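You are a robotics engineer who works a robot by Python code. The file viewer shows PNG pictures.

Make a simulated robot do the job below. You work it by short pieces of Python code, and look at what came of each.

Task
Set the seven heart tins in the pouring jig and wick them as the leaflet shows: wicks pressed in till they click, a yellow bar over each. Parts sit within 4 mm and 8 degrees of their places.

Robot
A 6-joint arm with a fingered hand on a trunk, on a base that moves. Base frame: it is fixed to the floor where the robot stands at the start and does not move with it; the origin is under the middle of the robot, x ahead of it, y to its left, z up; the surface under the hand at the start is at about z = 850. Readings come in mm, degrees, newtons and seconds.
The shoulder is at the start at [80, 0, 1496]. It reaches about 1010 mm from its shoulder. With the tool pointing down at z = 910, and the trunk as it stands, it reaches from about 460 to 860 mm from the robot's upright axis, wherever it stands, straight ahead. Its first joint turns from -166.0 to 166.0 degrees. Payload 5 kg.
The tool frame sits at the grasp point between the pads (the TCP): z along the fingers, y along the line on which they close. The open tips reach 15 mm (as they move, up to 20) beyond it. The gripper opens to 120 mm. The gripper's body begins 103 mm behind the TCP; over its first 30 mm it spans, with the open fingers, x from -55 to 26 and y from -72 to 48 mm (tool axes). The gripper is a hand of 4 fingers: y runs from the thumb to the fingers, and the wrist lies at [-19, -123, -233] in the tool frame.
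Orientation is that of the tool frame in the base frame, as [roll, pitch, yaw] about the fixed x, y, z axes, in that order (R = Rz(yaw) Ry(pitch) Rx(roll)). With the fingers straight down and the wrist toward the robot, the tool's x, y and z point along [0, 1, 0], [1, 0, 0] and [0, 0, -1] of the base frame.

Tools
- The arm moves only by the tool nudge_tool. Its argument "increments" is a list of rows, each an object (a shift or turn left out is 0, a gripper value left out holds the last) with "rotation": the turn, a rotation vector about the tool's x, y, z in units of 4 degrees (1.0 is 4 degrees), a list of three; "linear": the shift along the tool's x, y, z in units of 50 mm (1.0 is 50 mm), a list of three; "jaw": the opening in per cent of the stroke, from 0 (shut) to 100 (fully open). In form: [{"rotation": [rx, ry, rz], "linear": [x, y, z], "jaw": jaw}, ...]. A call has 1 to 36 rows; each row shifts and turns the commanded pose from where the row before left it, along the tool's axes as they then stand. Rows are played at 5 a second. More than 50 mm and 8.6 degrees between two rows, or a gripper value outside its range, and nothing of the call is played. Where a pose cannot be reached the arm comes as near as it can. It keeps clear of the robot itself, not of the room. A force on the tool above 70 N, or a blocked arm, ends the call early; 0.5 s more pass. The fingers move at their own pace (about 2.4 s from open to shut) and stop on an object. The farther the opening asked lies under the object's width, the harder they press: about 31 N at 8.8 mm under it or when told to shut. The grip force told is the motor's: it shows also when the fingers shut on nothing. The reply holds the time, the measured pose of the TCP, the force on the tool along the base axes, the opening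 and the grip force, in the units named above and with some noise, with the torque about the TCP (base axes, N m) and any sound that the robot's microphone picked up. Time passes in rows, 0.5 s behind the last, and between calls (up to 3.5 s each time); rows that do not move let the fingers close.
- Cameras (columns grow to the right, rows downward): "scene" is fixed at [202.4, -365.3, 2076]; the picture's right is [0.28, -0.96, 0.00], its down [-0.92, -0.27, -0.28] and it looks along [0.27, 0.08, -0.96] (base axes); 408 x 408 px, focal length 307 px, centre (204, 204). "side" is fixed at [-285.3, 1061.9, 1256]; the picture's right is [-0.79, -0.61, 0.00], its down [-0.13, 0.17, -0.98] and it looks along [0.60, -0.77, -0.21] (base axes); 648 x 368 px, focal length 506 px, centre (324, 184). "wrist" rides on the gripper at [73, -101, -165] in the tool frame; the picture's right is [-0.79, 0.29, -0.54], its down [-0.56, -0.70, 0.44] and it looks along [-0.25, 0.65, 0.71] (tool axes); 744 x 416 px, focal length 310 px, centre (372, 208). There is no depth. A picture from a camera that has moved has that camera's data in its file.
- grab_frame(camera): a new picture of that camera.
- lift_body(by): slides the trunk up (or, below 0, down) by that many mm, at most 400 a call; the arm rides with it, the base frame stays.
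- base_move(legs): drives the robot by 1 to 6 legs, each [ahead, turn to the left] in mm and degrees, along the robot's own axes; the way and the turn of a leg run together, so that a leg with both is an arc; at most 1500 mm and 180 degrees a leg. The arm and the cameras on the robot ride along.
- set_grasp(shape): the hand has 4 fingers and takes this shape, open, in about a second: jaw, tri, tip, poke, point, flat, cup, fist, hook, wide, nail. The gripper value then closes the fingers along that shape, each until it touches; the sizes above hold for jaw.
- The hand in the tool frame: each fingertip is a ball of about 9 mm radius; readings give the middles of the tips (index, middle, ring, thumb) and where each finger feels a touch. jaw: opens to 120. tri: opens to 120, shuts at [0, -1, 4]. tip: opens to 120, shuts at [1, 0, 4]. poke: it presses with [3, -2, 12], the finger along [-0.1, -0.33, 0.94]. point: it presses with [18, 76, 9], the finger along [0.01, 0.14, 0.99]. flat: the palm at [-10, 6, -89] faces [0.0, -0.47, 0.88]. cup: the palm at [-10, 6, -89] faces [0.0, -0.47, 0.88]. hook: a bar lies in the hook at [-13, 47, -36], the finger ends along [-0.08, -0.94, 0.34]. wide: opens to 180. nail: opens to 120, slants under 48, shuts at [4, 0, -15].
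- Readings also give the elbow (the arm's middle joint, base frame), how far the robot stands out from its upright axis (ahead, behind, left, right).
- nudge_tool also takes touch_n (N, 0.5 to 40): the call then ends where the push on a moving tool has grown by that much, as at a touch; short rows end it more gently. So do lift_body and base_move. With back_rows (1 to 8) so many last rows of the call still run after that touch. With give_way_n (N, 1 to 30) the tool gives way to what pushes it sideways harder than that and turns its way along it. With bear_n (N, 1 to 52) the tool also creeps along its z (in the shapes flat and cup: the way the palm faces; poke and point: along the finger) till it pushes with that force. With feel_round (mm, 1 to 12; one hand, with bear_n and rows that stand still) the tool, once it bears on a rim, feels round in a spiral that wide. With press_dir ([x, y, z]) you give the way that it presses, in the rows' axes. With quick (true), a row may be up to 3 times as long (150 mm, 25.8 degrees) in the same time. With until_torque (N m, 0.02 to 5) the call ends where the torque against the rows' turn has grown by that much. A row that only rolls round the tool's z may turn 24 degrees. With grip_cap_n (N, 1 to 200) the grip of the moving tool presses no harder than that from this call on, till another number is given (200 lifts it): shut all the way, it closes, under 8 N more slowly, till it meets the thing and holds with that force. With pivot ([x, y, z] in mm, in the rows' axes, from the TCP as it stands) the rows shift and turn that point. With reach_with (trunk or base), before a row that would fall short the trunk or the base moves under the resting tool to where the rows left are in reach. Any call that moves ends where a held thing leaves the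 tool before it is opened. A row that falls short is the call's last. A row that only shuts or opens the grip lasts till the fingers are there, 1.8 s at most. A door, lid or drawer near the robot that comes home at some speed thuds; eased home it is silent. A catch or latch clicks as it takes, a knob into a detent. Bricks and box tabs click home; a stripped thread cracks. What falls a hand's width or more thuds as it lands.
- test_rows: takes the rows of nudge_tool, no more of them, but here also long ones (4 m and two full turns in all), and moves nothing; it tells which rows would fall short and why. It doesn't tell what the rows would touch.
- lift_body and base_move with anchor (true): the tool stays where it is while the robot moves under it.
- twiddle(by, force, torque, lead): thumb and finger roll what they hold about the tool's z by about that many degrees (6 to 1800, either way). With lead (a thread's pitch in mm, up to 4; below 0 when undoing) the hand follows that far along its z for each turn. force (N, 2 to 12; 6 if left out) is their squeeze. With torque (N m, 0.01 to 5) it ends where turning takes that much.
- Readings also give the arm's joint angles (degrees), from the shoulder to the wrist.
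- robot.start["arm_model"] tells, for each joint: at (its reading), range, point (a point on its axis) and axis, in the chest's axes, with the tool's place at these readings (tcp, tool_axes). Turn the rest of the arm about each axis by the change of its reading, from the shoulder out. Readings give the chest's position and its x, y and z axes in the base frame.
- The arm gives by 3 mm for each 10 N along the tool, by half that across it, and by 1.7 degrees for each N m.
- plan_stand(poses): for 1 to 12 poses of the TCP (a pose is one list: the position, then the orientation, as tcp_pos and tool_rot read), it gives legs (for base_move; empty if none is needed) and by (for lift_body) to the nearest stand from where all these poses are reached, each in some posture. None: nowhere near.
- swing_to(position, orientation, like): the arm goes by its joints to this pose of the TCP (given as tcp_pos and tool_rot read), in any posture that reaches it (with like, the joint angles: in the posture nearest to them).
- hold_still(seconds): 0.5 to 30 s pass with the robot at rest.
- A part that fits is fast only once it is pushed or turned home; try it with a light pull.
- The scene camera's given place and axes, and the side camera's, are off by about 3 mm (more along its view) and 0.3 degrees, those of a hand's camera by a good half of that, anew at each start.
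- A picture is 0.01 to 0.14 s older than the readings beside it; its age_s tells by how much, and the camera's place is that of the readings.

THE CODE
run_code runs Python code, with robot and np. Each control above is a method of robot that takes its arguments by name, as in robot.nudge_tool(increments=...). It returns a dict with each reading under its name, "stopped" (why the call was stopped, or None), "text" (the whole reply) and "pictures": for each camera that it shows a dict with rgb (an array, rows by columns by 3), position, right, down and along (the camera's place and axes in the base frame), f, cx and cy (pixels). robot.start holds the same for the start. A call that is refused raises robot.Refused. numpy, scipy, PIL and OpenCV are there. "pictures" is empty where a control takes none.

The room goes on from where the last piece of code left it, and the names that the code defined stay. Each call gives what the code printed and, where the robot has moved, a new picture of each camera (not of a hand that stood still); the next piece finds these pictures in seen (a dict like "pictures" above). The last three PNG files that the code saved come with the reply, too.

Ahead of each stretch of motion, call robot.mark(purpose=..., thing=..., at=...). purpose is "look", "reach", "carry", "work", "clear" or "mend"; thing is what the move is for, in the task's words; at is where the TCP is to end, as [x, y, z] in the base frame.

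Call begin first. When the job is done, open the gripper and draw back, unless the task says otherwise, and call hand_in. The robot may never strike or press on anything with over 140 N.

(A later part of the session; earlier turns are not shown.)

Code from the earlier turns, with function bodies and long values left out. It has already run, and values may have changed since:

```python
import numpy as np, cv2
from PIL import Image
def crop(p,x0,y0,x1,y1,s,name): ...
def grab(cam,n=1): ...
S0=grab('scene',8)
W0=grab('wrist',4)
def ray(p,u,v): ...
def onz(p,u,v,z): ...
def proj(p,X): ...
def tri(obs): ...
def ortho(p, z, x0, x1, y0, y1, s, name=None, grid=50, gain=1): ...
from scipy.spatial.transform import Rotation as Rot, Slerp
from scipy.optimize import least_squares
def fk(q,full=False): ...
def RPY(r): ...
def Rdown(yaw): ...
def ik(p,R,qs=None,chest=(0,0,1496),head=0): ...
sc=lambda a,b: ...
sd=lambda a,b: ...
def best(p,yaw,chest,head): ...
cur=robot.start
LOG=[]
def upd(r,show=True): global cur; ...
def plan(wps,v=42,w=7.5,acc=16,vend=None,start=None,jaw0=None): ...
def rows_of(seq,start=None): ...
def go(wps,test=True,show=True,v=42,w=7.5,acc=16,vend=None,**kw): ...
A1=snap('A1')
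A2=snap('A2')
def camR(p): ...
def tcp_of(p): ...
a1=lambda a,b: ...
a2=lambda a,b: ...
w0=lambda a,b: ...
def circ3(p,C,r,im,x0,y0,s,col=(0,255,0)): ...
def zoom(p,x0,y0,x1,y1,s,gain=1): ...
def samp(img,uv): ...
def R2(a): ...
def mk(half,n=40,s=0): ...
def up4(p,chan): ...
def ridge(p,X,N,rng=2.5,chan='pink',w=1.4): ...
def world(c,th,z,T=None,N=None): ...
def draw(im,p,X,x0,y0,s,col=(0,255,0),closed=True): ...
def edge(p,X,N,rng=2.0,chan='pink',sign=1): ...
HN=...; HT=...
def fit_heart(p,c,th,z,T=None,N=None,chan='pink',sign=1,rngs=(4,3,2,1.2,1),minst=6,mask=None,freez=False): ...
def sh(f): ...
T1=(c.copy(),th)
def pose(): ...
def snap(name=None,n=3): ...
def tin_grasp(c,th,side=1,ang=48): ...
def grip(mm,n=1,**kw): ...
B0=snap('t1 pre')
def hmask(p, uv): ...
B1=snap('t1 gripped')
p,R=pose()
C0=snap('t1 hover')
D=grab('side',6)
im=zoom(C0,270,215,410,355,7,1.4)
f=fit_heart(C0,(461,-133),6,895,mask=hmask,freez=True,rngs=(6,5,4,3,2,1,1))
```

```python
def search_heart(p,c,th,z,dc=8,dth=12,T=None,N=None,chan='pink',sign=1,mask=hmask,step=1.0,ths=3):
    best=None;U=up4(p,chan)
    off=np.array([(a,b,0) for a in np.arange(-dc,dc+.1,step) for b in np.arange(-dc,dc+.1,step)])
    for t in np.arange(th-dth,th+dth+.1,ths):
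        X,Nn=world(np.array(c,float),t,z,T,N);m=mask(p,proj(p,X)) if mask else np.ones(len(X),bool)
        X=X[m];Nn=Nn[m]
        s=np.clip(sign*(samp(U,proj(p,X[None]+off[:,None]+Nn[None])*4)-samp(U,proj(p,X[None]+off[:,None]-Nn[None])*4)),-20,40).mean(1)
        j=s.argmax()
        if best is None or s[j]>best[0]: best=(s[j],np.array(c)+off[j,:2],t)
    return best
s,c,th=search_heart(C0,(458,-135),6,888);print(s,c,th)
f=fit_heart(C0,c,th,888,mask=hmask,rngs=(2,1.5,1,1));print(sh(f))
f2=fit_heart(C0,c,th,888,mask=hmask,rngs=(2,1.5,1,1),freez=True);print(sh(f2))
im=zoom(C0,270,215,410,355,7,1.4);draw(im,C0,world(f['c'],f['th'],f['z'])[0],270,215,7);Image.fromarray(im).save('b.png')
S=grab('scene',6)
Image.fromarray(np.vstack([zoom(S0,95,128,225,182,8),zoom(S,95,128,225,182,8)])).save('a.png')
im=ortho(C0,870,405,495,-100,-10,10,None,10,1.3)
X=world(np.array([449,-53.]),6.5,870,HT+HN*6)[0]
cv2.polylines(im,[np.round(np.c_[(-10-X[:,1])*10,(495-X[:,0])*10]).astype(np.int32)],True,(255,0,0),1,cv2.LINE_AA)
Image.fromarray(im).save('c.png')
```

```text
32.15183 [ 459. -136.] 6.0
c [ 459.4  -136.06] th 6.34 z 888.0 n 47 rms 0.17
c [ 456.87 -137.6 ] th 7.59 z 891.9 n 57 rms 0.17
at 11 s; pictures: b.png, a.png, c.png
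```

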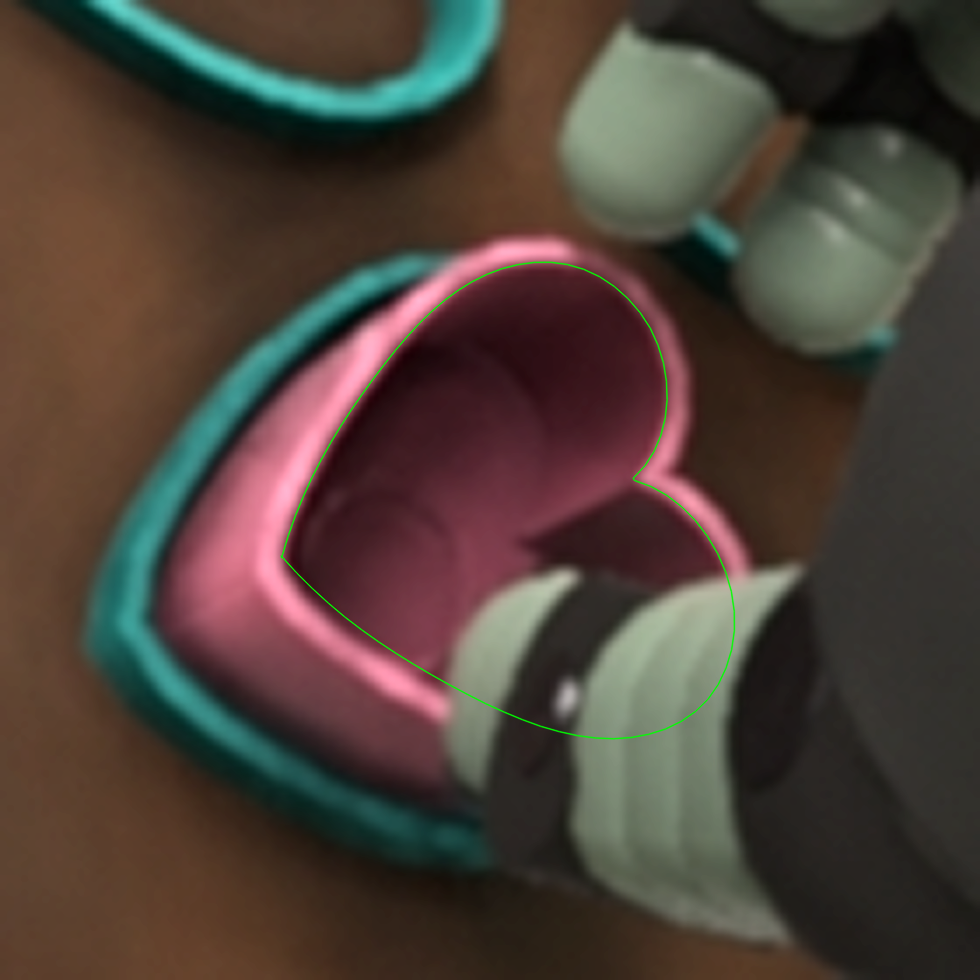

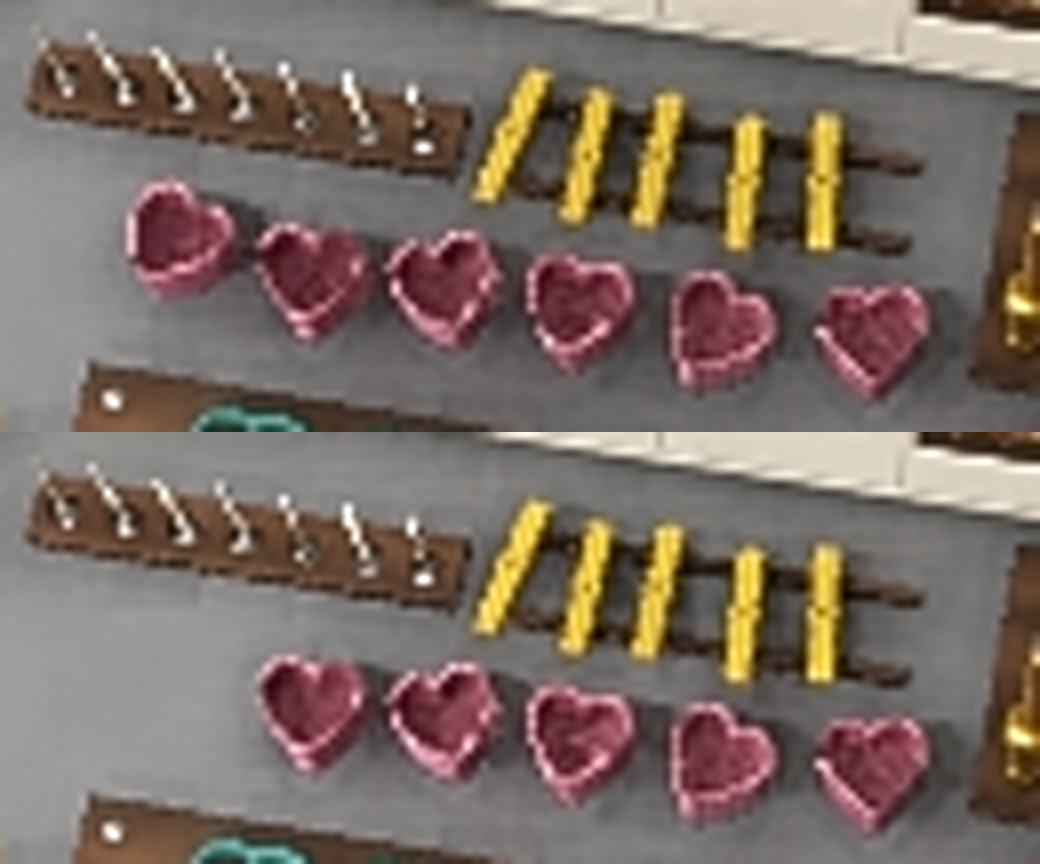

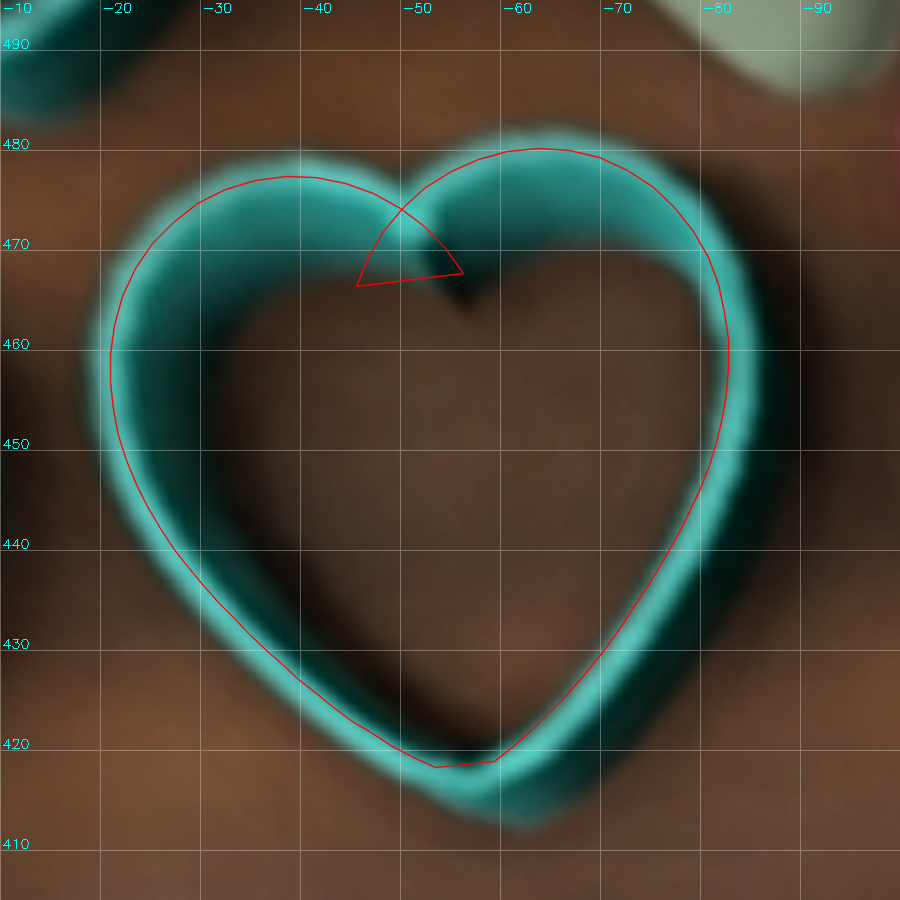

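```python
HANDPOLY=np.array([(744,416),(744,190),(490,112),(440,125),(385,165),(345,215),(340,260),(375,280),(375,300),(300,325),(290,416),(420,416),(420,385),(520,310),(580,416)],np.int32)
sift=cv2.SIFT_create(contrastThreshold=.02)
def feats(p):
    if 'kp' not in p:
        g=cv2.cvtColor(p['rgb'],cv2.COLOR_RGB2GRAY);g=cv2.resize(g,None,fx=2,fy=2,interpolation=cv2.INTER_CUBIC)
        m=np.full(g.shape,255,np.uint8);cv2.fillPoly(m,[HANDPOLY*2],0)
        k,d=sift.detectAndCompute(g,m);p['kp']=(np.array([x.pt for x in k])+.25)/2;p['ds']=d;p['sz']=np.array([x.size for x in k])/2
    return p['kp'],p['ds']
def rays(p,uv):
    d=np.c_[(uv[:,0]-p['cx'])/p['f'],(uv[:,1]-p['cy'])/p['f'],np.ones(len(uv))]@camR(p).T
    return d/np.linalg.norm(d,axis=1)[:,None]
def tri2(p,q,a,b):
    d1,d2=rays(p,a),rays(q,b);w=np.array(q['position'])-p['position'];n=np.cross(d1,d2);nn=(n*n).sum(1)
    t1=(np.cross(w,d2)*n).sum(1)/nn;t2=(np.cross(w,d1)*n).sum(1)/nn
    gap=(n@w)/np.sqrt(nn);X=(p['position']+d1*t1[:,None]+q['position']+d2*t2[:,None])/2
    return X,gap/np.sqrt(t1**2+t2**2)*p['f'],t1,t2
def match(p,q):
    (a,da),(b,db)=feats(p),feats(q)
    m=cv2.BFMatcher().knnMatch(da,db,k=2);m=np.array([(x.queryIdx,x.trainIdx) for x,y in m if x.distance<.72*y.distance])
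    if len(m)==0: return np.zeros((0,2)),np.zeros((0,2))
    m=m[p['sz'][m[:,0]]<9]
    A,B=a[m[:,0]],b[m[:,1]];X,e,t1,t2=tri2(p,q,A,B);ok=(np.abs(e)<3)&(t1>100)&(t2>100)&(X[:,2]>830)&(X[:,2]<1200)
    return A[ok],B[ok]
def corr(p,x):
    R=camR(p);q=dict(p);R2_=R@Rot.from_rotvec(np.radians(x[3:6])).as_matrix()
    q['position']=np.array(p['position'])+R@x[:3];q['right'],q['down'],q['along']=R2_.T
    return q
ims=[W0,A1,A2,B0,C0]
MM=[(p,q)+match(p,q) for i,p in enumerate(ims) for q in ims[i+1:]]
print([len(m[2]) for m in MM])
def res(x,k=False):
    out=[]
    for p,q,a,b in MM:
        if len(a)<3: continue
        if k:
            und=lambda u:(u-[372,208])*(1+x[6]*(((u-[372,208])/310)**2).sum(1)[:,None])*(1+x[7])+[372,208]
            a,b=und(a),und(b)
        out.append(tri2(corr(p,x),corr(q,x),a,b)[1]/.25)
    return np.r_[np.concatenate(out),x[:3]/1.7,x[3:6]/.17]
for k in (False,True):
    s=least_squares(res,np.zeros(8 if k else 6),loss='soft_l1',args=(k,));C=np.linalg.inv(s.jac.T@s.jac)
    print(np.round(s.x,3),np.round(np.sqrt(np.diag(C)),3),np.median(np.abs(s.fun))*.25,np.median(np.abs(res(np.zeros(8))))*.25)
```

```text
[434, 325, 206, 60, 823, 425, 106, 687, 105, 62]
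[ 14.297 -10.482 -26.238  -0.05    0.113  -0.888] [4.18  3.264 5.369 0.019 0.008 0.024] 0.10336241419464018 0.3017645090727189
[ 3.241e+00  4.241e+00 -9.402e+00  1.340e-01  1.130e-01 -9.740e-01
 -4.000e-03 -6.000e-03] [3.167 2.555 4.098 0.021 0.007 0.024 0.    0.   ] 0.07602178051026384 0.3017645090727189
at 11 s; pictures: none, as the robot has not moved
```

```python
nm={id(p):n for p,n in zip(ims,['W0','A1','A2','B0','C0'])}
def rob(e,s=.25): return np.sign(e)*np.sqrt(2*np.log1p((e/s)**2/2)*2)/np.sqrt(2)
def res(x,pr=1):
    out=[]
    for p,q,a,b in MM:
        if len(a)<3: continue
        out.append(rob(tri2(corr(p,x),corr(q,x),a,b)[1])*np.sqrt(min(1,60/len(a))))
    return np.r_[np.concatenate(out),x[:3]/1.7*pr,x[3:6]/.17*pr]
for pr in (1,.2):
    s=least_squares(res,np.zeros(6),args=(pr,));print(np.round(s.x,3),np.round(np.sqrt(np.diag(np.linalg.inv(s.jac.T@s.jac))),3))
    for p,q,a,b in MM:
        e0=tri2(p,q,a,b)[1];e1=tri2(corr(p,s.x),corr(q,s.x),a,b)[1]
        print('  ',nm[id(p)],nm[id(q)],len(a),np.round([np.median(e0),np.median(np.abs(e0-np.median(e0))),np.median(e1),np.median(np.abs(e1-np.median(e1)))],2))
import matplotlib;matplotlib.use('Agg');import matplotlib.pyplot as plt
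fig,ax=plt.subplots(3,3,figsize=(16,9))
for (p,q,a,b),A in zip(MM,ax.flat):
    e=tri2(p,q,a,b)[1];sc_=A.scatter(a[:,0],-a[:,1],c=e,cmap='jet',vmin=-1.5,vmax=1.5,s=10);A.set_title(nm[id(p)]+nm[id(q)]);A.set_xlim(0,744);A.set_ylim(-416,0)
plt.colorbar(sc_);plt.savefig('a.png')
```

```text
[ 0.165  1.21  -2.306 -0.113  0.049 -0.529] [0.981 0.795 1.249 0.025 0.012 0.054]
   W0 A1 434 [-0.4   0.13 -0.22  0.11]
   W0 A2 325 [-0.06  0.2   0.    0.11]
   W0 B0 206 [-0.14  0.34  0.01  0.08]
   W0 C0 60 [ 0.12  0.14 -0.01  0.13]
   A1 A2 823 [0.34 0.07 0.19 0.07]
   A1 B0 425 [0.34 0.21 0.14 0.08]
   A1 C0 106 [0.36 0.13 0.28 0.11]
   A2 B0 687 [ 0.05  0.22 -0.03  0.07]
   A2 C0 105 [0.09 0.1  0.11 0.09]
   B0 C0 62 [ 0.18  0.08 -0.09  0.09]
[ 12.009  -8.214 -19.048  -0.075   0.054  -0.635] [3.953 3.174 5.171 0.026 0.012 0.059]
   W0 A1 434 [-0.4   0.13 -0.18  0.1 ]
   W0 A2 325 [-0.06  0.2   0.01  0.1 ]
   W0 B0 206 [-0.14  0.34  0.03  0.08]
   W0 C0 60 [ 0.12  0.14 -0.01  0.17]
   A1 A2 823 [0.34 0.07 0.16 0.07]
   A1 B0 425 [0.34 0.21 0.11 0.09]
   A1 C0 106 [0.36 0.13 0.27 0.11]
   A2 B0 687 [ 0.05  0.22 -0.03  0.07]
   A2 C0 105 [0.09 0.1  0.12 0.1 ]
   B0 C0 62 [ 0.18  0.08 -0.08  0.1 ]
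Traceback (most recent call last):
  File "code19", line 15, in <module>
    import matplotlib;matplotlib.use('Agg');import matplotlib.pyplot as plt
    ^^^^^^^^^^^^^^^^^
ModuleNotFoundError: No module named 'matplotlib'
at 11 s; pictures: none, as the robot has not moved
```

```python
for p in LOG:
    t,R=p['tcp'];print(p['name'],np.round(t,2),np.round(Rot.from_matrix(R).as_euler('xyz',degrees=True),2),p.get('read'))
def BA(ims,MM,intr=True,sp=.4,sr=.06,mp=1.7,mr=.3):
    ix={id(p):i for i,p in enumerate(ims)};n=len(ims)
    def unp(x):
        und=lambda u:(u-[372,208]-x[8:10])*(1+x[6]*(((u-[372,208])/310)**2).sum(1)[:,None])*(1+x[7])+[372,208]
        return und,[corr(p,x[:6]+x[10+6*i:16+6*i]) for i,p in enumerate(ims)]
    def f(x):
        und,cs=unp(x);out=[]
        for p,q,a,b in MM:
            if len(a)<3: continue
            out.append(rob(tri2(cs[ix[id(p)]],cs[ix[id(q)]],und(a),und(b))[1],.12)*np.sqrt(min(1,150/len(a))))
        y=x[10:].reshape(n,6)
        return np.r_[np.concatenate(out),x[:3]/mp,x[3:6]/mr,x[6:10]/(np.array([.02,.02,3,3]) if intr else 1e-5),(y[:,:3]/sp).ravel(),(y[:,3:]/sr).ravel()]
    s=least_squares(f,np.zeros(10+6*n),x_scale=np.r_[[1]*3,[.1]*3,.003,.003,1,1,([1]*3+[.1]*3)*n],max_nfev=40)
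    sd=np.sqrt(np.diag(np.linalg.inv(s.jac.T@s.jac)))
    print('cost',round(s.cost,1));print(np.round(s.x[:10],4));print(np.round(sd[:10],4));print(np.round(s.x[10:].reshape(n,6),2))
    return s.x
np.set_printoptions(suppress=True,linewidth=170)
x=BA(ims,MM,False);x=BA(ims,MM,True)
```

```text
A1 [ 605.6  108.9 1004. ] [179.9   0.  115. ] None
A2 [607.2 109.1 949.6] [-179.9    0.   114.9] None
t1 pre [623.2  157.12 874.2 ] [-1.7993e+02  2.0000e-02  1.2082e+02] ([623.3, 155.7, 873.7], [-179.9, 0.1, 120.9])
t1 gripped [623.15 156.86 874.24] [-1.7994e+02  4.0000e-02  1.2081e+02] ([623.2, 155.6, 873.7], [-179.9, 0.2, 120.9])
t1 hover [ 463.47 -135.13  916.88] [179.85   0.24 145.78] ([463.0, -137.0, 917.2], [179.9, 0.2, 145.7])
cost 583.7
[ 0.3482  0.4435 -0.0452 -0.0411 -0.0035 -0.2225  0.     -0.      0.      0.    ]
[1.317  1.3456 1.4754 0.1031 0.0996 0.1301 0.     0.     0.     0.    ]
[[-0.23  0.19  0.07 -0.03 -0.02  0.05]
 [ 0.38  0.06 -0.14 -0.01  0.03 -0.02]
 [-0.1  -0.08 -0.11 -0.01  0.01 -0.03]
 [ 0.06 -0.18  0.25  0.03  0.   -0.02]
 [-0.09  0.03 -0.07  0.02 -0.01  0.02]]
cost 583.3
[ 0.7147  0.8652 -0.0306 -0.0662  0.0515 -0.2116 -0.0007 -0.0015  0.4316  0.2206]
[1.4778 1.4668 1.5461 0.1229 0.1321 0.1464 0.0011 0.0027 0.6614 0.7753]
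[[-0.25  0.23  0.03 -0.03 -0.03  0.05]
 [ 0.39  0.07 -0.16 -0.02  0.02 -0.02]
 [-0.1  -0.08 -0.1  -0.02  0.01 -0.03]
 [ 0.08 -0.19  0.33  0.02  0.   -0.03]
 [-0.08  0.02 -0.1   0.04 -0.01  0.03]]
at 11 s; pictures: none, as the robot has not moved
```

```python
XM=x[:6].copy();XM=np.array([0.35,0.44,0,-0.04,0,-0.22])
xb=BA(ims,MM,False)
cW0,cA1,cA2,cB0,cC0=[corr(p,xb[:6]+xb[10+6*i:16+6*i]) for i,p in enumerate(ims)]
for z in (878,879,880,881,882):
    k=(1115.2-z)/(1115.2-878)
    print(z,[ (np.round(f['c'],1).tolist(),round(f['rms'],2)) for f in [fit_heart(p,*T1,z,HT*k,HN,mask=hmask) for p in (cW0,cA1,cA2,cB0)]])
print('screw',tri([(cA1,365/2,654/2),(cA2,190.8,314.2),(cB0,223.2,371.3),(cC0,343.3,57.3)]))
print('jig corner',tri([(cA1,377/2,597/2),(cA2,197.5,281),(cB0,234,319.5),(cC0,350,52.5)]))
Image.fromarray(np.hstack([ortho(p,870,510,560,30,180,5,None,10,1.3) for p in (cA1,cA2)])).save('a.png')
ortho(cC0,870,510,560,30,180,5,'b.png',10,1.3)
```

```text
cost 583.7
[ 0.3482  0.4435 -0.0452 -0.0411 -0.0035 -0.2225  0.     -0.      0.      0.    ]
[1.317  1.3456 1.4754 0.1031 0.0996 0.1301 0.     0.     0.     0.    ]
[[-0.23  0.19  0.07 -0.03 -0.02  0.05]
 [ 0.38  0.06 -0.14 -0.01  0.03 -0.02]
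 [-0.1  -0.08 -0.11 -0.01  0.01 -0.03]
 [ 0.06 -0.18  0.25  0.03  0.   -0.02]
 [-0.09  0.03 -0.07  0.02 -0.01  0.02]]
878 [([618.5, 153.2], 0.25), ([620.1, 154.4], 0.21), ([620.6, 154.4], 0.14), ([621.0, 154.1], 0.24)]
879 [([618.4, 153.4], 0.23), ([619.6, 154.2], 0.2), ([620.0, 154.3], 0.14), ([620.2, 154.1], 0.21)]
880 [([618.4, 153.7], 0.24), ([619.2, 154.2], 0.19), ([619.4, 154.2], 0.14), ([619.4, 154.1], 0.18)]
881 [([618.5, 154.0], 0.23), ([618.7, 154.1], 0.19), ([618.9, 154.1], 0.13), ([618.6, 154.2], 0.17)]
882 [([618.4, 154.2], 0.23), ([618.2, 154.1], 0.18), ([618.3, 154.0], 0.13), ([617.9, 154.2], 0.15)]
screw (array([529.17219051, 157.49180428, 865.10591698]), [array([0.19, 0.12]), array([-0.52,  0.07]), array([ 0.08, -0.2 ]), array([0.13, 0.07])])
jig corner (array([543.9163357 , 175.48558773, 863.61990931]), [array([-0.11, -0.17]), array([-0.97,  0.18]), array([0.66, 0.18]), array([0.27, 0.19])])
at 11 s; pictures: a.png, b.png
```

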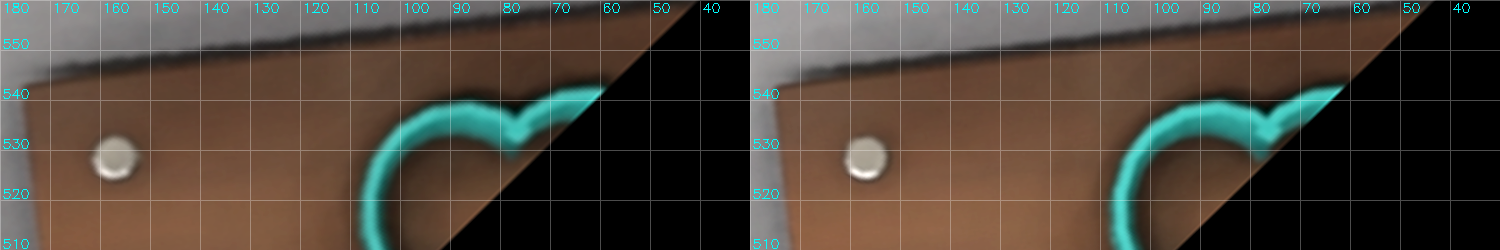

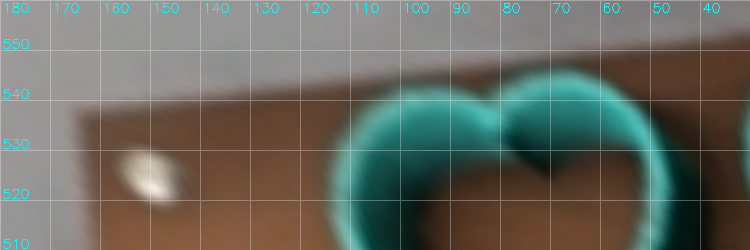

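```python
HT=HT*(1115.2-881)/(1115.2-878);ZT=881;ZP=873;ZS=893
keep=np.r_[1:35,45:79]
PT_,PN_=(HT+HN*6.5)[keep],HN[keep]
def fit_pocket(p,c,th,z=873,mask=hmask):
    c=np.array(c,float)
    for rng in (4,3,2,1.5):
        X,N=world(c,th,z,PT_,PN_);o,st,uv=ridge(p,X,N,rng,'teal',2.2);ok=(st>4)&mask(p,uv)
        J=np.c_[N[:,0],N[:,1],(-(X[:,1]-c[1])*N[:,0]+(X[:,0]-c[0])*N[:,1])*np.pi/180,np.ones(len(X))]
        s=least_squares(lambda d:np.r_[(J@d-o)[ok],d[3]*.5],np.zeros(4),loss='cauchy',f_scale=.4);c+=s.x[:2];th+=s.x[2]
    return c,th,s.x[3],ok.sum(),np.median(np.abs(s.fun))
for nme,c in dict(F1=(431,110),F2=(440,29),F3=(448,-53),F4=(457,-135),B1=(510,77),B2=(519,-4)).items():
    print(nme,[np.round(v,2) for v in fit_pocket(cC0,c,6.5)])
for p in (cA1,cA2): print('B1',[np.round(v,2) for v in fit_pocket(p,(509,79),6.5)])
print('tin in F4',sh(fit_heart(cC0,(456,-138),7,ZS,mask=hmask)),sh(fit_heart(cC0,(456,-138),7,ZS,mask=hmask,freez=True)))
for p,n in ((cC0,'C0'),(cA1,'A1'),(cA2,'A2'),(cB0,'B0')):
    s,c,th=search_heart(p,(622,80),15,ZT);print('T2',n,round(s),sh(fit_heart(p,c,th,ZT,mask=hmask,rngs=(2,1.5,1))))
s,c,th=search_heart(cC0,(672,-217),22,ZT,10);print('T6',round(s),sh(fit_heart(cC0,c,th,ZT,mask=hmask,rngs=(2,1.5,1))))
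for p,n in ((cA1,'A1'),(cA2,'A2')):
    s,c,th=search_heart(p,(637,11),22,ZT);print('T3',n,round(s),sh(fit_heart(p,c,th,ZT,mask=hmask,rngs=(2,1.5,1))))
for i,(c,th) in enumerate([((627,147),-17),((630,72),12),((646,3),22),((654,-70),8),((663,-147),-15),((680,-225),23),((572,-742),95)]):
    s,c,th=search_heart(S0,c,th,ZT,7,15,HT,HN,mask=None);print('scene',i+1,round(s),sh(fit_heart(S0,c,th,ZT,rngs=(4,4,3),minst=3)))
```

```text
F1 [array([427.18, 106.57]), np.float64(7.04), np.float64(-0.47), np.int64(68), np.float64(0.07)]
F2 [array([436.8 ,  24.95]), np.float64(7.31), np.float64(-0.43), np.int64(68), np.float64(0.07)]
F3 [array([446.35, -56.54]), np.float64(6.96), np.float64(-0.46), np.int64(68), np.float64(0.06)]
F4 [array([ 455.99, -137.94]), np.float64(5.3), np.float64(0.08), np.int64(42), np.float64(0.09)]
B1 [array([508.37,  74.63]), np.float64(7.17), np.float64(-0.58), np.int64(68), np.float64(0.08)]
B2 [array([517.93,  -6.89]), np.float64(6.89), np.float64(-0.51), np.int64(60), np.float64(0.11)]
B1 [array([508.36,  73.88]), np.float64(6.87), np.float64(0.02), np.int64(21), np.float64(0.09)]
B1 [array([508.4 ,  73.59]), np.float64(7.07), np.float64(0.2), np.int64(19), np.float64(0.1)]
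tin in F4 c [ 456.52 -138.33] th 7.55 z 893.0 n 55 rms 0.19 c [ 455.73 -138.77] th 7.71 z 894.3 n 57 rms 0.16
T2 C0 32 c [618.72  76.68] th 12.95 z 881.0 n 33 rms 0.24
T2 A1 32 c [619.27  77.07] th 11.40 z 881.0 n 47 rms 0.22
T2 A2 34 c [619.52  77.01] th 11.70 z 881.0 n 40 rms 0.17
T2 B0 23 c [620.67  78.07] th 6.29 z 881.0 n 27 rms 0.18
T6 35 c [ 670.22 -217.39] th 18.28 z 881.0 n 54 rms 0.23
T3 A1 40 c [633.69   6.17] th 32.91 z 881.0 n 29 rms 0.13
T3 A2 40 c [633.62   6.05] th 32.66 z 881.0 n 32 rms 0.16
scene 1 25 c [627.3  145.97] th -9.77 z 881.0 n 26 rms 0.27
scene 2 24 c [627.11  67.98] th 17.58 z 881.0 n 22 rms 0.20
scene 3 26 c [640.66  -2.16] th 27.65 z 881.0 n 22 rms 0.26
scene 4 25 c [648.95 -72.27] th -3.65 z 881.0 n 20 rms 0.24
scene 5 22 c [ 655.82 -147.04] th -17.36 z 881.0 n 27 rms 0.26
scene 6 20 c [ 676.46 -228.39] th 20.62 z 881.0 n 17 rms 0.28
scene 7 25 c [ 567.86 -745.07] th 99.86 z 881.0 n 27 rms 0.29
at 11 s; pictures: none, as the robot has not moved
```

```python
POCK=dict(F1=(427.2,106.3),F2=(436.8,24.8),F3=(446.4,-56.6),F4=(456.0,-138.0),B1=(508.4,74.2),B2=(518.0,-7.1),B3=(527.6,-88.5));POCK={k:np.array(v) for k,v in POCK.items()};THJ=6.8
def snap(name=None,n=3):
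    p=grab('wrist',n);p['tcp']=tcp_of(p);p['name']=name;p['open']=cur['opening'];p['read']=(cur['tcp_pos'],cur['tool_rot']);LOG.append(p)
    return corr(p,XM)
def fit6(p,C,R,T=None,N=None,rngs=(3,2,1.2,1),mask=hmask,pri=(5,5,5,4,4,8)):
    T=np.c_[HT,np.zeros(len(HT))];N=np.c_[HN,np.zeros(len(HT))];C=np.array(C,float);tot=np.zeros(6)
    for rng in rngs:
        X=T@R.T+C;Nn=N@R.T;o,st,uv=edge(p,X,Nn,rng);ok=(st>6)&mask(p,uv)
        d=X-p['position'];nz=R[:,2];G=Nn-nz[None]*((d*Nn).sum(1)/(d@nz))[:,None]
        J=np.c_[G,np.cross(X-C,G)*np.pi/180]
        s=least_squares(lambda x:np.r_[rob((J@x-o)[ok],.15+.05*rng),(x+tot)/np.array(pri)],np.zeros(6))
        C=C+s.x[:3];R=Rot.from_rotvec(np.radians(s.x[3:])).as_matrix()@R;tot+=s.x
    e=(J@s.x-o)[ok]
    return C,R,int((np.abs(e)<.5).sum()),float(np.median(np.abs(e)))
Rz=lambda a:Rot.from_euler('z',a,degrees=True).as_matrix()
eul=lambda R:np.round(Rot.from_matrix(R).as_euler('xyz',degrees=True),1)
T2=(np.array([619.4,77.0]),11.7)
g,yaw=tin_grasp(*T2)
robot.mark(purpose='reach',thing='heart tin 2',at=[g[0],g[1],871])
go([((g[0],g[1],915),yaw,24,66),((g[0],g[1],871),yaw,0,66)],vend=7)
B=snap('t2 pre');print(B['tcp'][0],sh(fit_heart(B,*T2,ZT,mask=hmask)))
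```

```text
t 13.2 p [619.5, 80.5, 871.2] rot [-179.8, 0.0, 149.4] F [0.2, -0.1, -0.2] open 63.4 g 0.1 stop None
   | joints allow a turn about the tool's z of: [160.0, -120.0]
   rows 12 err [-1.9  0.5  0.2]
[620.04881837  79.84166945 870.59216176] c [618.96  74.82] th 11.93 z 881.0 n 43 rms 0.13
at 13 s; pictures: scene, wrist, side
```

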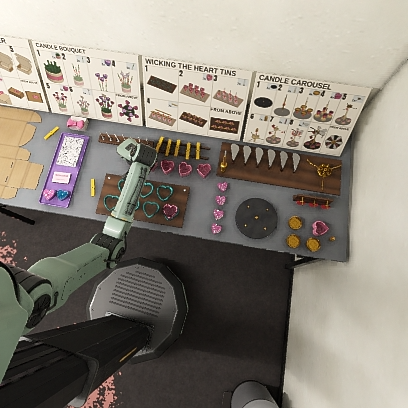

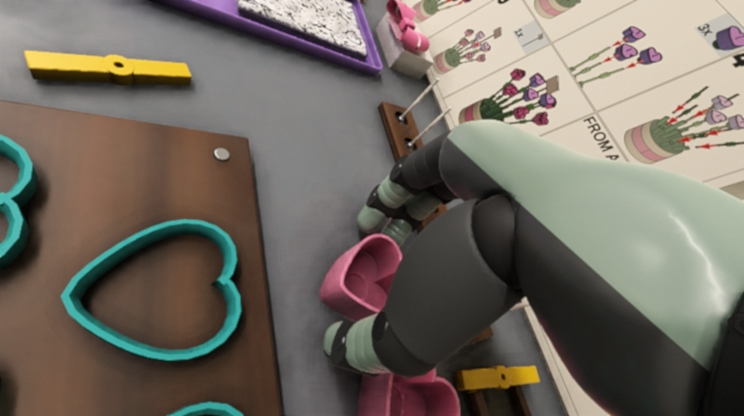

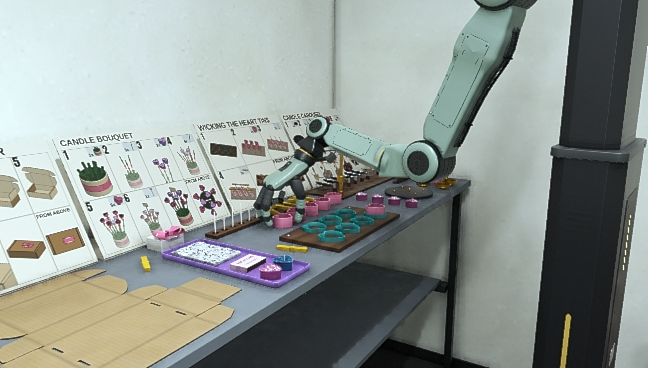

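```python
print('B1',[np.round(v,2) for v in fit_pocket(B,POCK['B1'],7)])
def inhand(p,C,R):
    t,Q=p['tcp'];return Q.T@(C-t),Q.T@R
def seen_tin(p,rel,**k):
    t,Q=p['tcp'];C,R,n,e=fit6(p,t+Q@rel[0],Q@rel[1],**k);return C,R,n,e
grip(0,1,grip_cap_n=20);print(cur['fingertips'])
G=snap('t2 grip',1);f=fit_heart(G,(619,75),12,ZT,mask=hmask);print(sh(f))
rel=inhand(G,np.r_[f['c'],ZT],Rz(f['th']));print('rel',rel[0])
def place_pose(rel,pk,ztop):
    Q=Rz(THJ)@rel[1].T;return np.r_[POCK[pk],ztop]-Q@rel[0],Q
p,R=pose();t,Q=place_pose(rel,'F3',915)
robot.mark(purpose='carry',thing='heart tin 2',at=(t-[0,0,22]).tolist())
go([(p+[0,0,42],R,22),(t+[0,0,8],Q,14),(t,Q,0)])
H=snap('t2 hover',1);print(cur['fingertips'])
C,Rr,n,e=seen_tin(H,rel,rngs=(6,4,3,2,1.2,1));print(C,eul(Rr),n,e,'rel',inhand(H,C,Rr)[0])
Image.fromarray(np.hstack([zoom(G,290,200,420,350,6),zoom(H,290,200,420,350,6)])).save('a.png')
```

```text
B1 [array([508.82,  72.36]), np.float64(6.51), np.float64(-0.66), np.int64(68), np.float64(0.06)]
t 14.5 p [619.4, 80.4, 871.7] rot [-179.8, 0.1, 149.4] F [-0.7, -0.1, 0.0] open 45.7 g 17.1 stop None
   | mean force: [-0.05, 0.12, 0.2]
   | touch: [[6.7, 21.0, 5.0], -, -, [-0.2, -27.5, 4.5]]
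   | joints allow a turn about the tool's z of: [160.0, -120.0]
[[11.6, 28.3, 4.8], [-10.6, 32.1, 5.5], [-32.5, -9.6, -66.6], [0.7, -36.8, 4.0]]
c [617.24  72.06] th 12.14 z 881.0 n 41 rms 0.16
rel [-1.51925195 -8.02814341 -9.81846686]
t 16.8 p [451.6, -51.4, 904.0] rot [179.8, -0.1, 144.3] F [-0.5, -0.5, 0.4] open 40.9 g 19.6 stop None
   | touch: [[7.7, 21.8, 3.5], [-10.6, 26.1, 4.9], -, [-0.4, -23.7, 2.7]]
   | joints allow a turn about the tool's z of: [140.0, -20.0]
   rows 9 err [ 1.8 -2.2 -1.1]
[[12.2, 24.2, 3.9], [-11.3, 32.0, 4.6], [-33.3, -4.8, -77.4], [1.1, -31.1, 4.1]]
[449.77817119 -55.98573155 913.0651113 ] [1.1 1.1 4.6] 40 0.08561216734376384 rel [ -2.27959562  -5.23496696 -10.07080434]
at 17 s; pictures: scene, wrist, side, a.png
```

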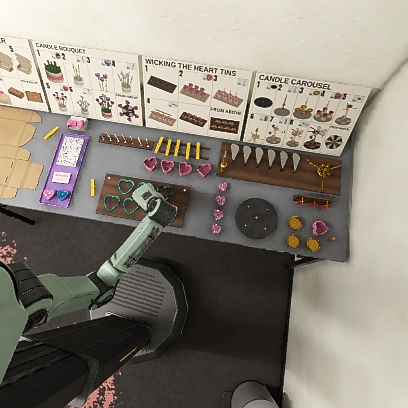

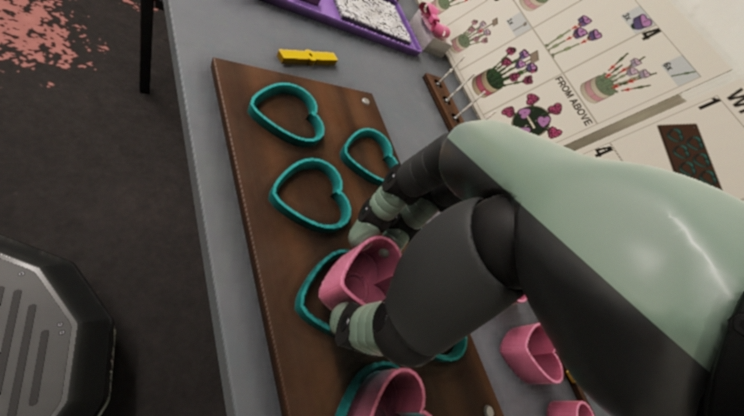

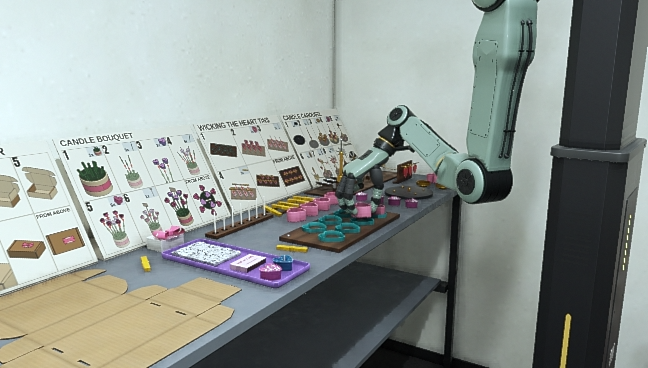

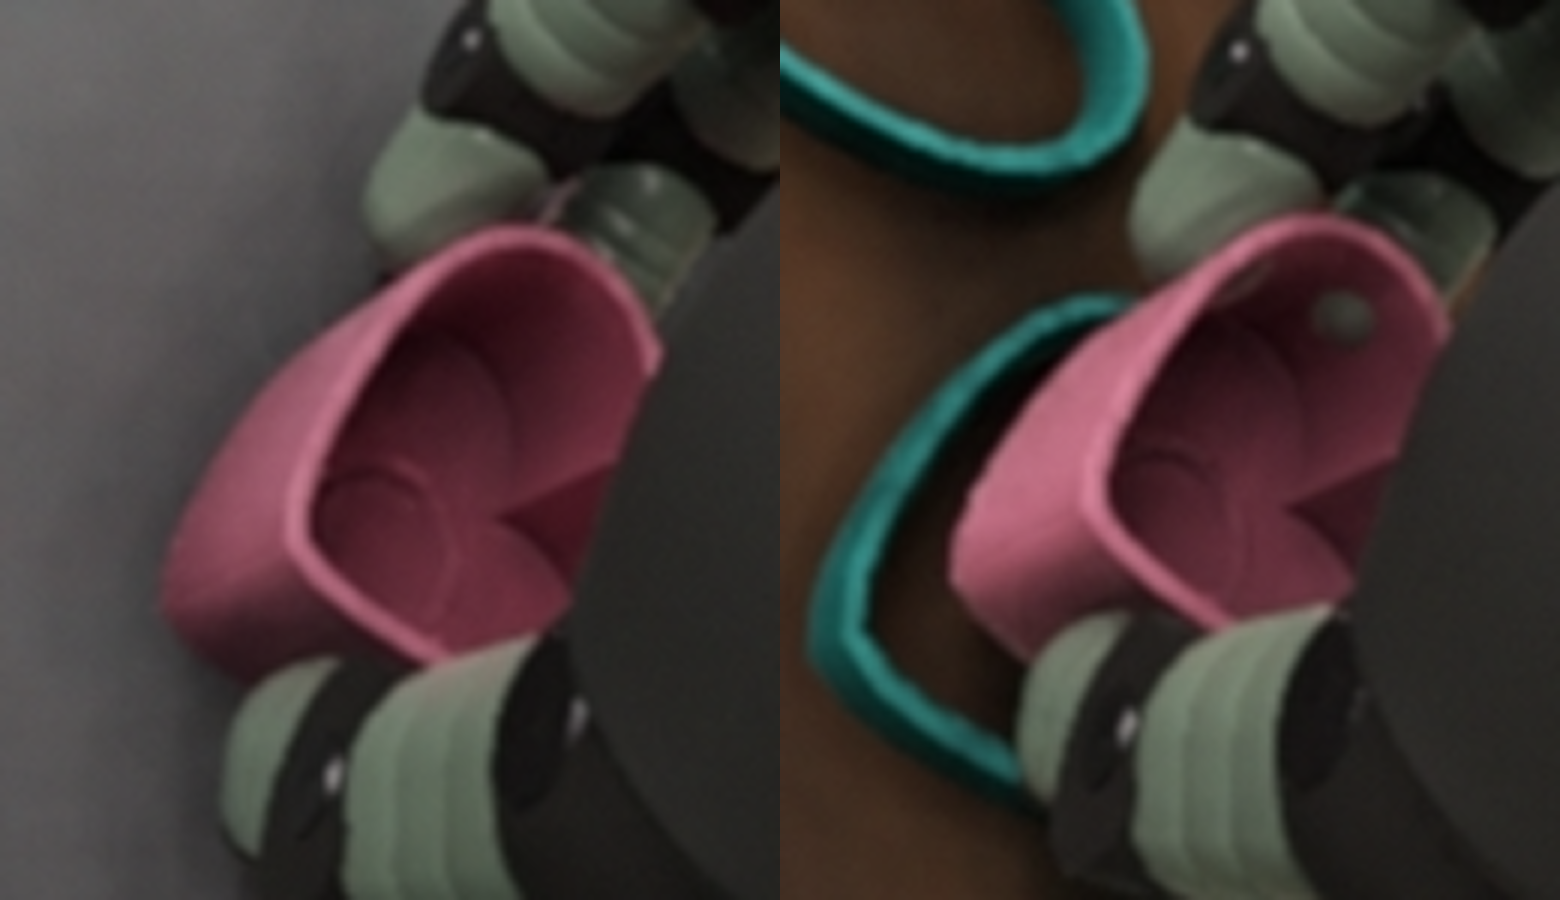

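```python
H=snap('t2 hover2',2)
rel2=inhand(H,C,Rr);C,Rr,n,e=seen_tin(H,rel2);print(C,eul(Rr),n,e,'rel',inhand(H,C,Rr)[0])
for k in ('F1','F2','F3','B1'): print(k,POCK[k],[np.round(v,2) for v in fit_pocket(H,POCK[k],7)])
s_=fit_heart(H,POCK['F4'],7,ZS,mask=hmask);print('F4 tin',sh(s_))
```

```text
[449.43830299 -56.11876558 913.55224058] [1.1 1.4 4.3] 40 0.09224706551096014 rel [ -2.07927935  -5.53975537 -10.55810057]
F1 [427.2 106.3] [array([426.94, 106.64]), np.float64(6.82), np.float64(-0.47), np.int64(68), np.float64(0.08)]
F2 [436.8  24.8] [array([436.71,  25.1 ]), np.float64(7.29), np.float64(-0.42), np.int64(68), np.float64(0.08)]
F3 [446.4 -56.6] [array([446.25, -56.24]), np.float64(5.25), np.float64(-0.18), np.int64(34), np.float64(0.11)]
B1 [508.4  74.2] [array([508.19,  74.81]), np.float64(7.22), np.float64(-0.61), np.int64(55), np.float64(0.11)]
F4 tin c [ 456.73 -138.53] th 6.38 z 893.0 n 16 rms 0.14
at 17 s; pictures: none, as the robot has not moved
```

```python
p,R=pose();dR=Rz(2.3);Q=dR@R;t=np.r_[446.3,-56.4,C[2]]+dR@(p-C)
go([(t+[0,0,-5],Q,3),(np.r_[t[:2],882.5],Q,0)],v=6,w=2,acc=6,touch_n=3)
print(cur['fingertips'])
H2=snap('t2 down',2);C2,R2_,n,e=seen_tin(H2,inhand(H,C,Rr));print(H2['tcp'][0],C2,eul(R2_),n,e)
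```

```text
t 18.5 p [448.3, -52.0, 886.4] rot [179.8, -0.1, 146.5] F [1.2, 0.3, 1.1] open 41.1 g 19.5 stop stopped in row 5: the force on the tool changed by as much as was asked; the commanded pose now lies on the row's line, as far along as the tool got
   | touch: [[7.9, 20.5, 4.6], [-10.0, 26.0, 4.7], -, [0.2, -24.6, 3.3]]
   | joints allow a turn about the tool's z of: [50.0, -20.0]
   | stopped in row 5: the force on the tool changed by as much as was asked; the commanded pose now lies on the row's line, as far along as the tool got
   rows 5 err [ 0.7 -1.4  3.9]
[[12.2, 24.2, 3.9], [-11.3, 32.0, 4.6], [-33.3, -4.8, -77.4], [1.1, -31.1, 4.1]]
[448.55863602 -51.83532832 887.58554512] [447.30832625 -57.61031495 897.75859002] [1.6 1.4 6.3] 39 0.0807280949517369
at 18 s; pictures: scene, wrist, side
```

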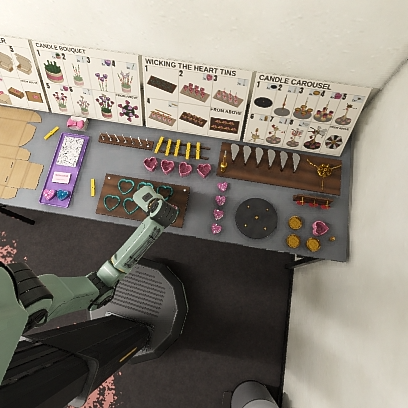

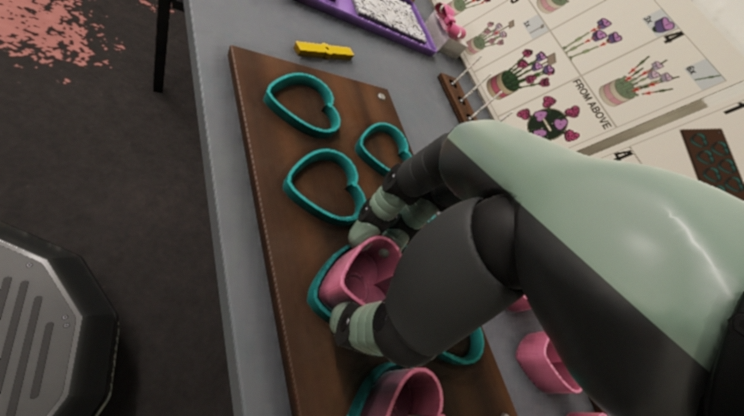

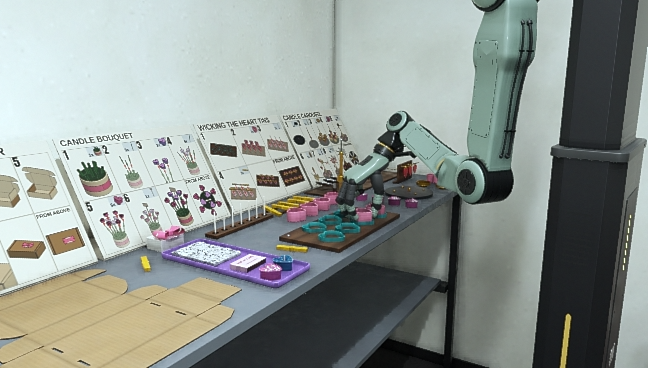

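```python
def release(mm):
    return upd(robot.nudge_tool(increments=[{'jaw':mm/1.2}]),False)
def tin_grasp(c,th,side=1,ang=48,bias=(-2,-1.5)):
    yaw=90+th+side*ang;g=c+R2(th)@np.array([2.6,2.5*side])+Rdown(yaw)[:2,:2]@np.array(bias);return g,yaw
def go(wps,test=True,show=True,v=42,w=7.5,acc=16,vend=None,pre=(),post=(),**kw):
    rows=list(pre)+rows_of(plan(wps,v,w,acc,vend))+list(post)
    if test:
        t=robot.test_rows(increments=rows)
        if 'every row is in reach' not in t['text']:
            print('TEST:',t['text']);raise RuntimeError('not in reach')
    r=upd(robot.nudge_tool(increments=rows,**kw),show)
    if show: print('   rows',len(rows),'err',np.round(pose()[0]-wps[-1][0],1))
    return r
T3=(np.array([633.6,6.1]),32.8)
g,yaw=tin_grasp(*T3);print(g,yaw)
p,R=pose()
robot.mark(purpose='clear',thing='heart tin 2',at=(p+[0,0,30]).tolist())
release(62)
robot.mark(purpose='reach',thing='heart tin 3',at=[g[0],g[1],871.5])
go([(p+[0,0,36],R,14,68),((g[0],g[1],915),yaw,22,68),((g[0],g[1],871.5),yaw,0,68)],vend=7)
B=snap('t3 pre');f=fit_heart(B,*T3,ZT,mask=hmask);print(B['tcp'][0],sh(f),inhand(B,np.r_[f['c'],ZT],Rz(f['th']))[0])
for k in ('F1','F2','B1','B2'): print(k,POCK[k],[np.round(v,2) for v in fit_pocket(B,POCK[k],7)])
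```

```text
[636.16565339   7.80939108] 170.8
t 22.4 p [633.7, 7.7, 869.4] rot [-179.7, 0.0, 171.0] F [-0.1, -0.2, 1.3] open 66.9 g 0.0 stop None
   | joints allow a turn about the tool's z of: [200.0, -70.0]
   rows 11 err [-1.3  0.   0.2]
[634.8262351    7.85743429 871.68096742] c [634.98   4.64] th 31.53 z 881.0 n 36 rms 0.18 [-0.64569058 -3.19219091 -9.3076547 ]
F1 [427.2 106.3] [array([427.68, 104.83]), np.float64(6.59), np.float64(-0.35), np.int64(31), np.float64(0.07)]
F2 [436.8  24.8] [array([436.85,  22.79]), np.float64(6.67), np.float64(-0.04), np.int64(37), np.float64(0.07)]
B1 [508.4  74.2] [array([509.29,  72.8 ]), np.float64(6.57), np.float64(-0.17), np.int64(68), np.float64(0.13)]
B2 [518.   -7.1] [array([518.84,  -8.97]), np.float64(6.2), np.float64(-0.32), np.int64(68), np.float64(0.08)]
at 22 s; pictures: scene, wrist, side
```

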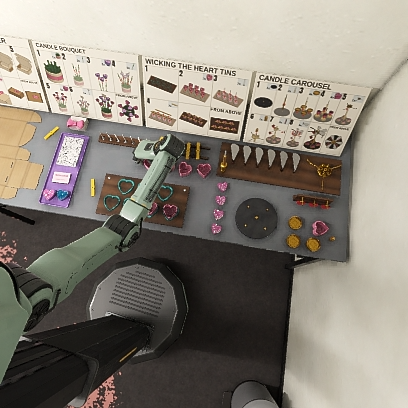

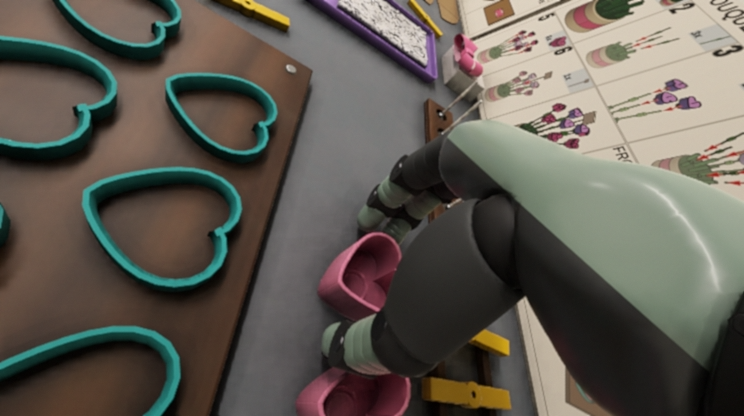

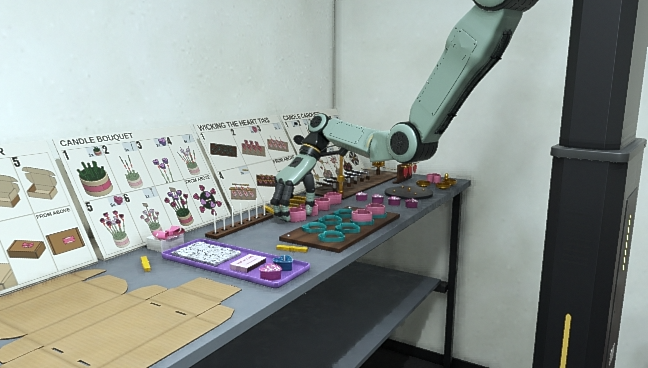

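```python
EMPTY={'F1','F2','B1','B2','B3'}
def jig_offset(H,keys=None,verbose=True):
    ds=[];ws=[]
    for k in (keys or EMPTY):
        X,_=world(POCK[k],THJ,ZP,PT_,PN_);uv=proj(H,X)
        vis=(hmask(H,uv)&(uv[:,0]>3)&(uv[:,0]<741)&(uv[:,1]>3)&(uv[:,1]<413)).sum()
        if vis<25: continue
        c,th,sc_,n,e=fit_pocket(H,POCK[k],THJ)
        if verbose: print('   ',k,np.round(c-POCK[k],2),round(th,1),n,round(e,2))
        if n>=28 and e<.2 and abs(th-THJ)<2.5: ds.append(c-POCK[k]);ws.append((n/68)**2/(1+np.linalg.norm(POCK[k]-H['tcp'][0][:2])/80))
    return np.average(ds,0,ws) if ds else np.zeros(2)
def carry_tin(name,est,pk,via=(),nom=None):
    grip(0,2,grip_cap_n=20);print(cur['fingertips'])
    G=snap(name+' grip',1);f=fit_heart(G,est[0],est[1],ZT,mask=hmask);rel=inhand(G,np.r_[f['c'],ZT],Rz(f['th']));print(sh(f),'rel',rel[0])
    p,R=pose();t,Q=place_pose(rel,pk,916)
    robot.mark(purpose='carry',thing=name,at=(t-[0,0,18]).tolist())
    go([(p+[0,0,58],R,22)]+list(via)+[(t+[0,0,24],Q,20),(t,Q,0)],vend=10)
    return hover_tin(name,rel)
def hover_tin(name,rel):
    H=snap(name+' hover',2);C,Rr,n,e=seen_tin(H,rel,rngs=(5,4,3,2,1.2,1));print('tin',C,eul(Rr),n,e,'rel',inhand(H,C,Rr)[0],cur['fingertips'])
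    return H,C,Rr,n,e
def lower_tin(H,C,Rr,pk,zend=886):
    off=jig_offset(H);tg=POCK[pk]+off
    bot=C-Rr[:,2]*22   # aim the lower part of the tin
    p,R=pose();dR=Rz(THJ-eul(Rr)[2]);Q=dR@R;t=np.r_[tg,bot[2]]+dR@(p-bot);print('correct',np.round(t-p,1),round(THJ-eul(Rr)[2],1))
    assert np.linalg.norm(t-p)<8
    go([(t+[0,0,-6],Q,3),(np.r_[t[:2],zend],Q,0)],v=6,w=2,acc=6,touch_n=3)
    H2=snap('down',2);C2,R2_,n,e=seen_tin(H2,inhand(H,C,Rr));print('down: tin',np.round(C2-np.r_[tg,ZS],1),eul(R2_),n,e)
H,C,Rr,n,e=carry_tin('heart tin 3',(f['c'],f['th']),'F2')
if n>28 and e<.2 and cur['grasp_force']>10: lower_tin(H,C,Rr,'F2')
```

```text
t 23.9 p [633.8, 7.4, 869.7] rot [-179.7, 0.1, 171.0] F [0.7, -0.2, 0.1] open 43.4 g 20.0 stop None
   | mean force: [-0.05, -0.02, 0.26]
   | touch: [[7.7, 20.6, 5.1], [-8.8, 22.2, 4.1], -, [-0.1, -28.3, 2.6]]
   | joints allow a turn about the tool's z of: [200.0, -70.0]
[[10.5, 25.7, 5.1], [-11.5, 28.7, 3.3], [-33.1, -8.4, -67.3], [0.8, -36.5, 2.8]]
c [634.13  -0.28] th 32.18 z 881.0 n 39 rms 0.25 rel [-0.56350039 -7.99301177 -8.98999782]
t 26.3 p [439.8, 31.7, 906.5] rot [-179.7, 0.1, 145.7] F [0.2, -0.1, -0.4] open 40.1 g 19.8 stop None
   | touch: [[9.2, 21.2, 5.1], [-10.2, 22.8, 4.7], -, [1.0, -26.4, 3.0]]
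   | joints allow a turn about the tool's z of: [40.0, -30.0]
   rows 10 err [ 0.1  0.9 -1.4]
tin [435.74068635  25.62337311 917.37212893] [0.1 1.6 5.4] 41 0.10361331834458773 rel [  0.36696505  -8.79377136 -11.77796823] [[10.5, 25.7, 5.1], [-10.7, 29.0, 5.0], [-33.3, -4.6, -77.6], [0.8, -33.7, 3.1]]
    F1 [ 0.41 -1.44] 7.4 68 0.14
    B1 [ 0.81 -0.55] 6.9 1 0.0
    F2 [ 0.82 -0.92] 4.5 32 0.09
correct [ 2. -2.  0.] 1.4
t 28.1 p [442.6, 30.6, 887.5] rot [-179.8, -0.1, 147.0] F [1.2, 0.7, 0.0] open 40.1 g 19.8 stop stopped in row 5: the force on the tool changed by as much as was asked; the commanded pose now lies on the row's line, as far along as the tool got
   | touch: [[9.0, 21.8, 5.3], [-9.7, 22.5, 4.6], -, [0.0, -26.4, 3.6]]
   | joints allow a turn about the tool's z of: [30.0, -30.0]
   | stopped in row 5: the force on the tool changed by as much as was asked; the commanded pose now lies on the row's line, as far along as the tool got
   rows 5 err [-0.2  1.   0.6]
down: tin [-0.1  0.5  6.5] [0.3 2.3 6.7] 41 0.08881116380782861
at 28 s; pictures: scene, wrist, side
```

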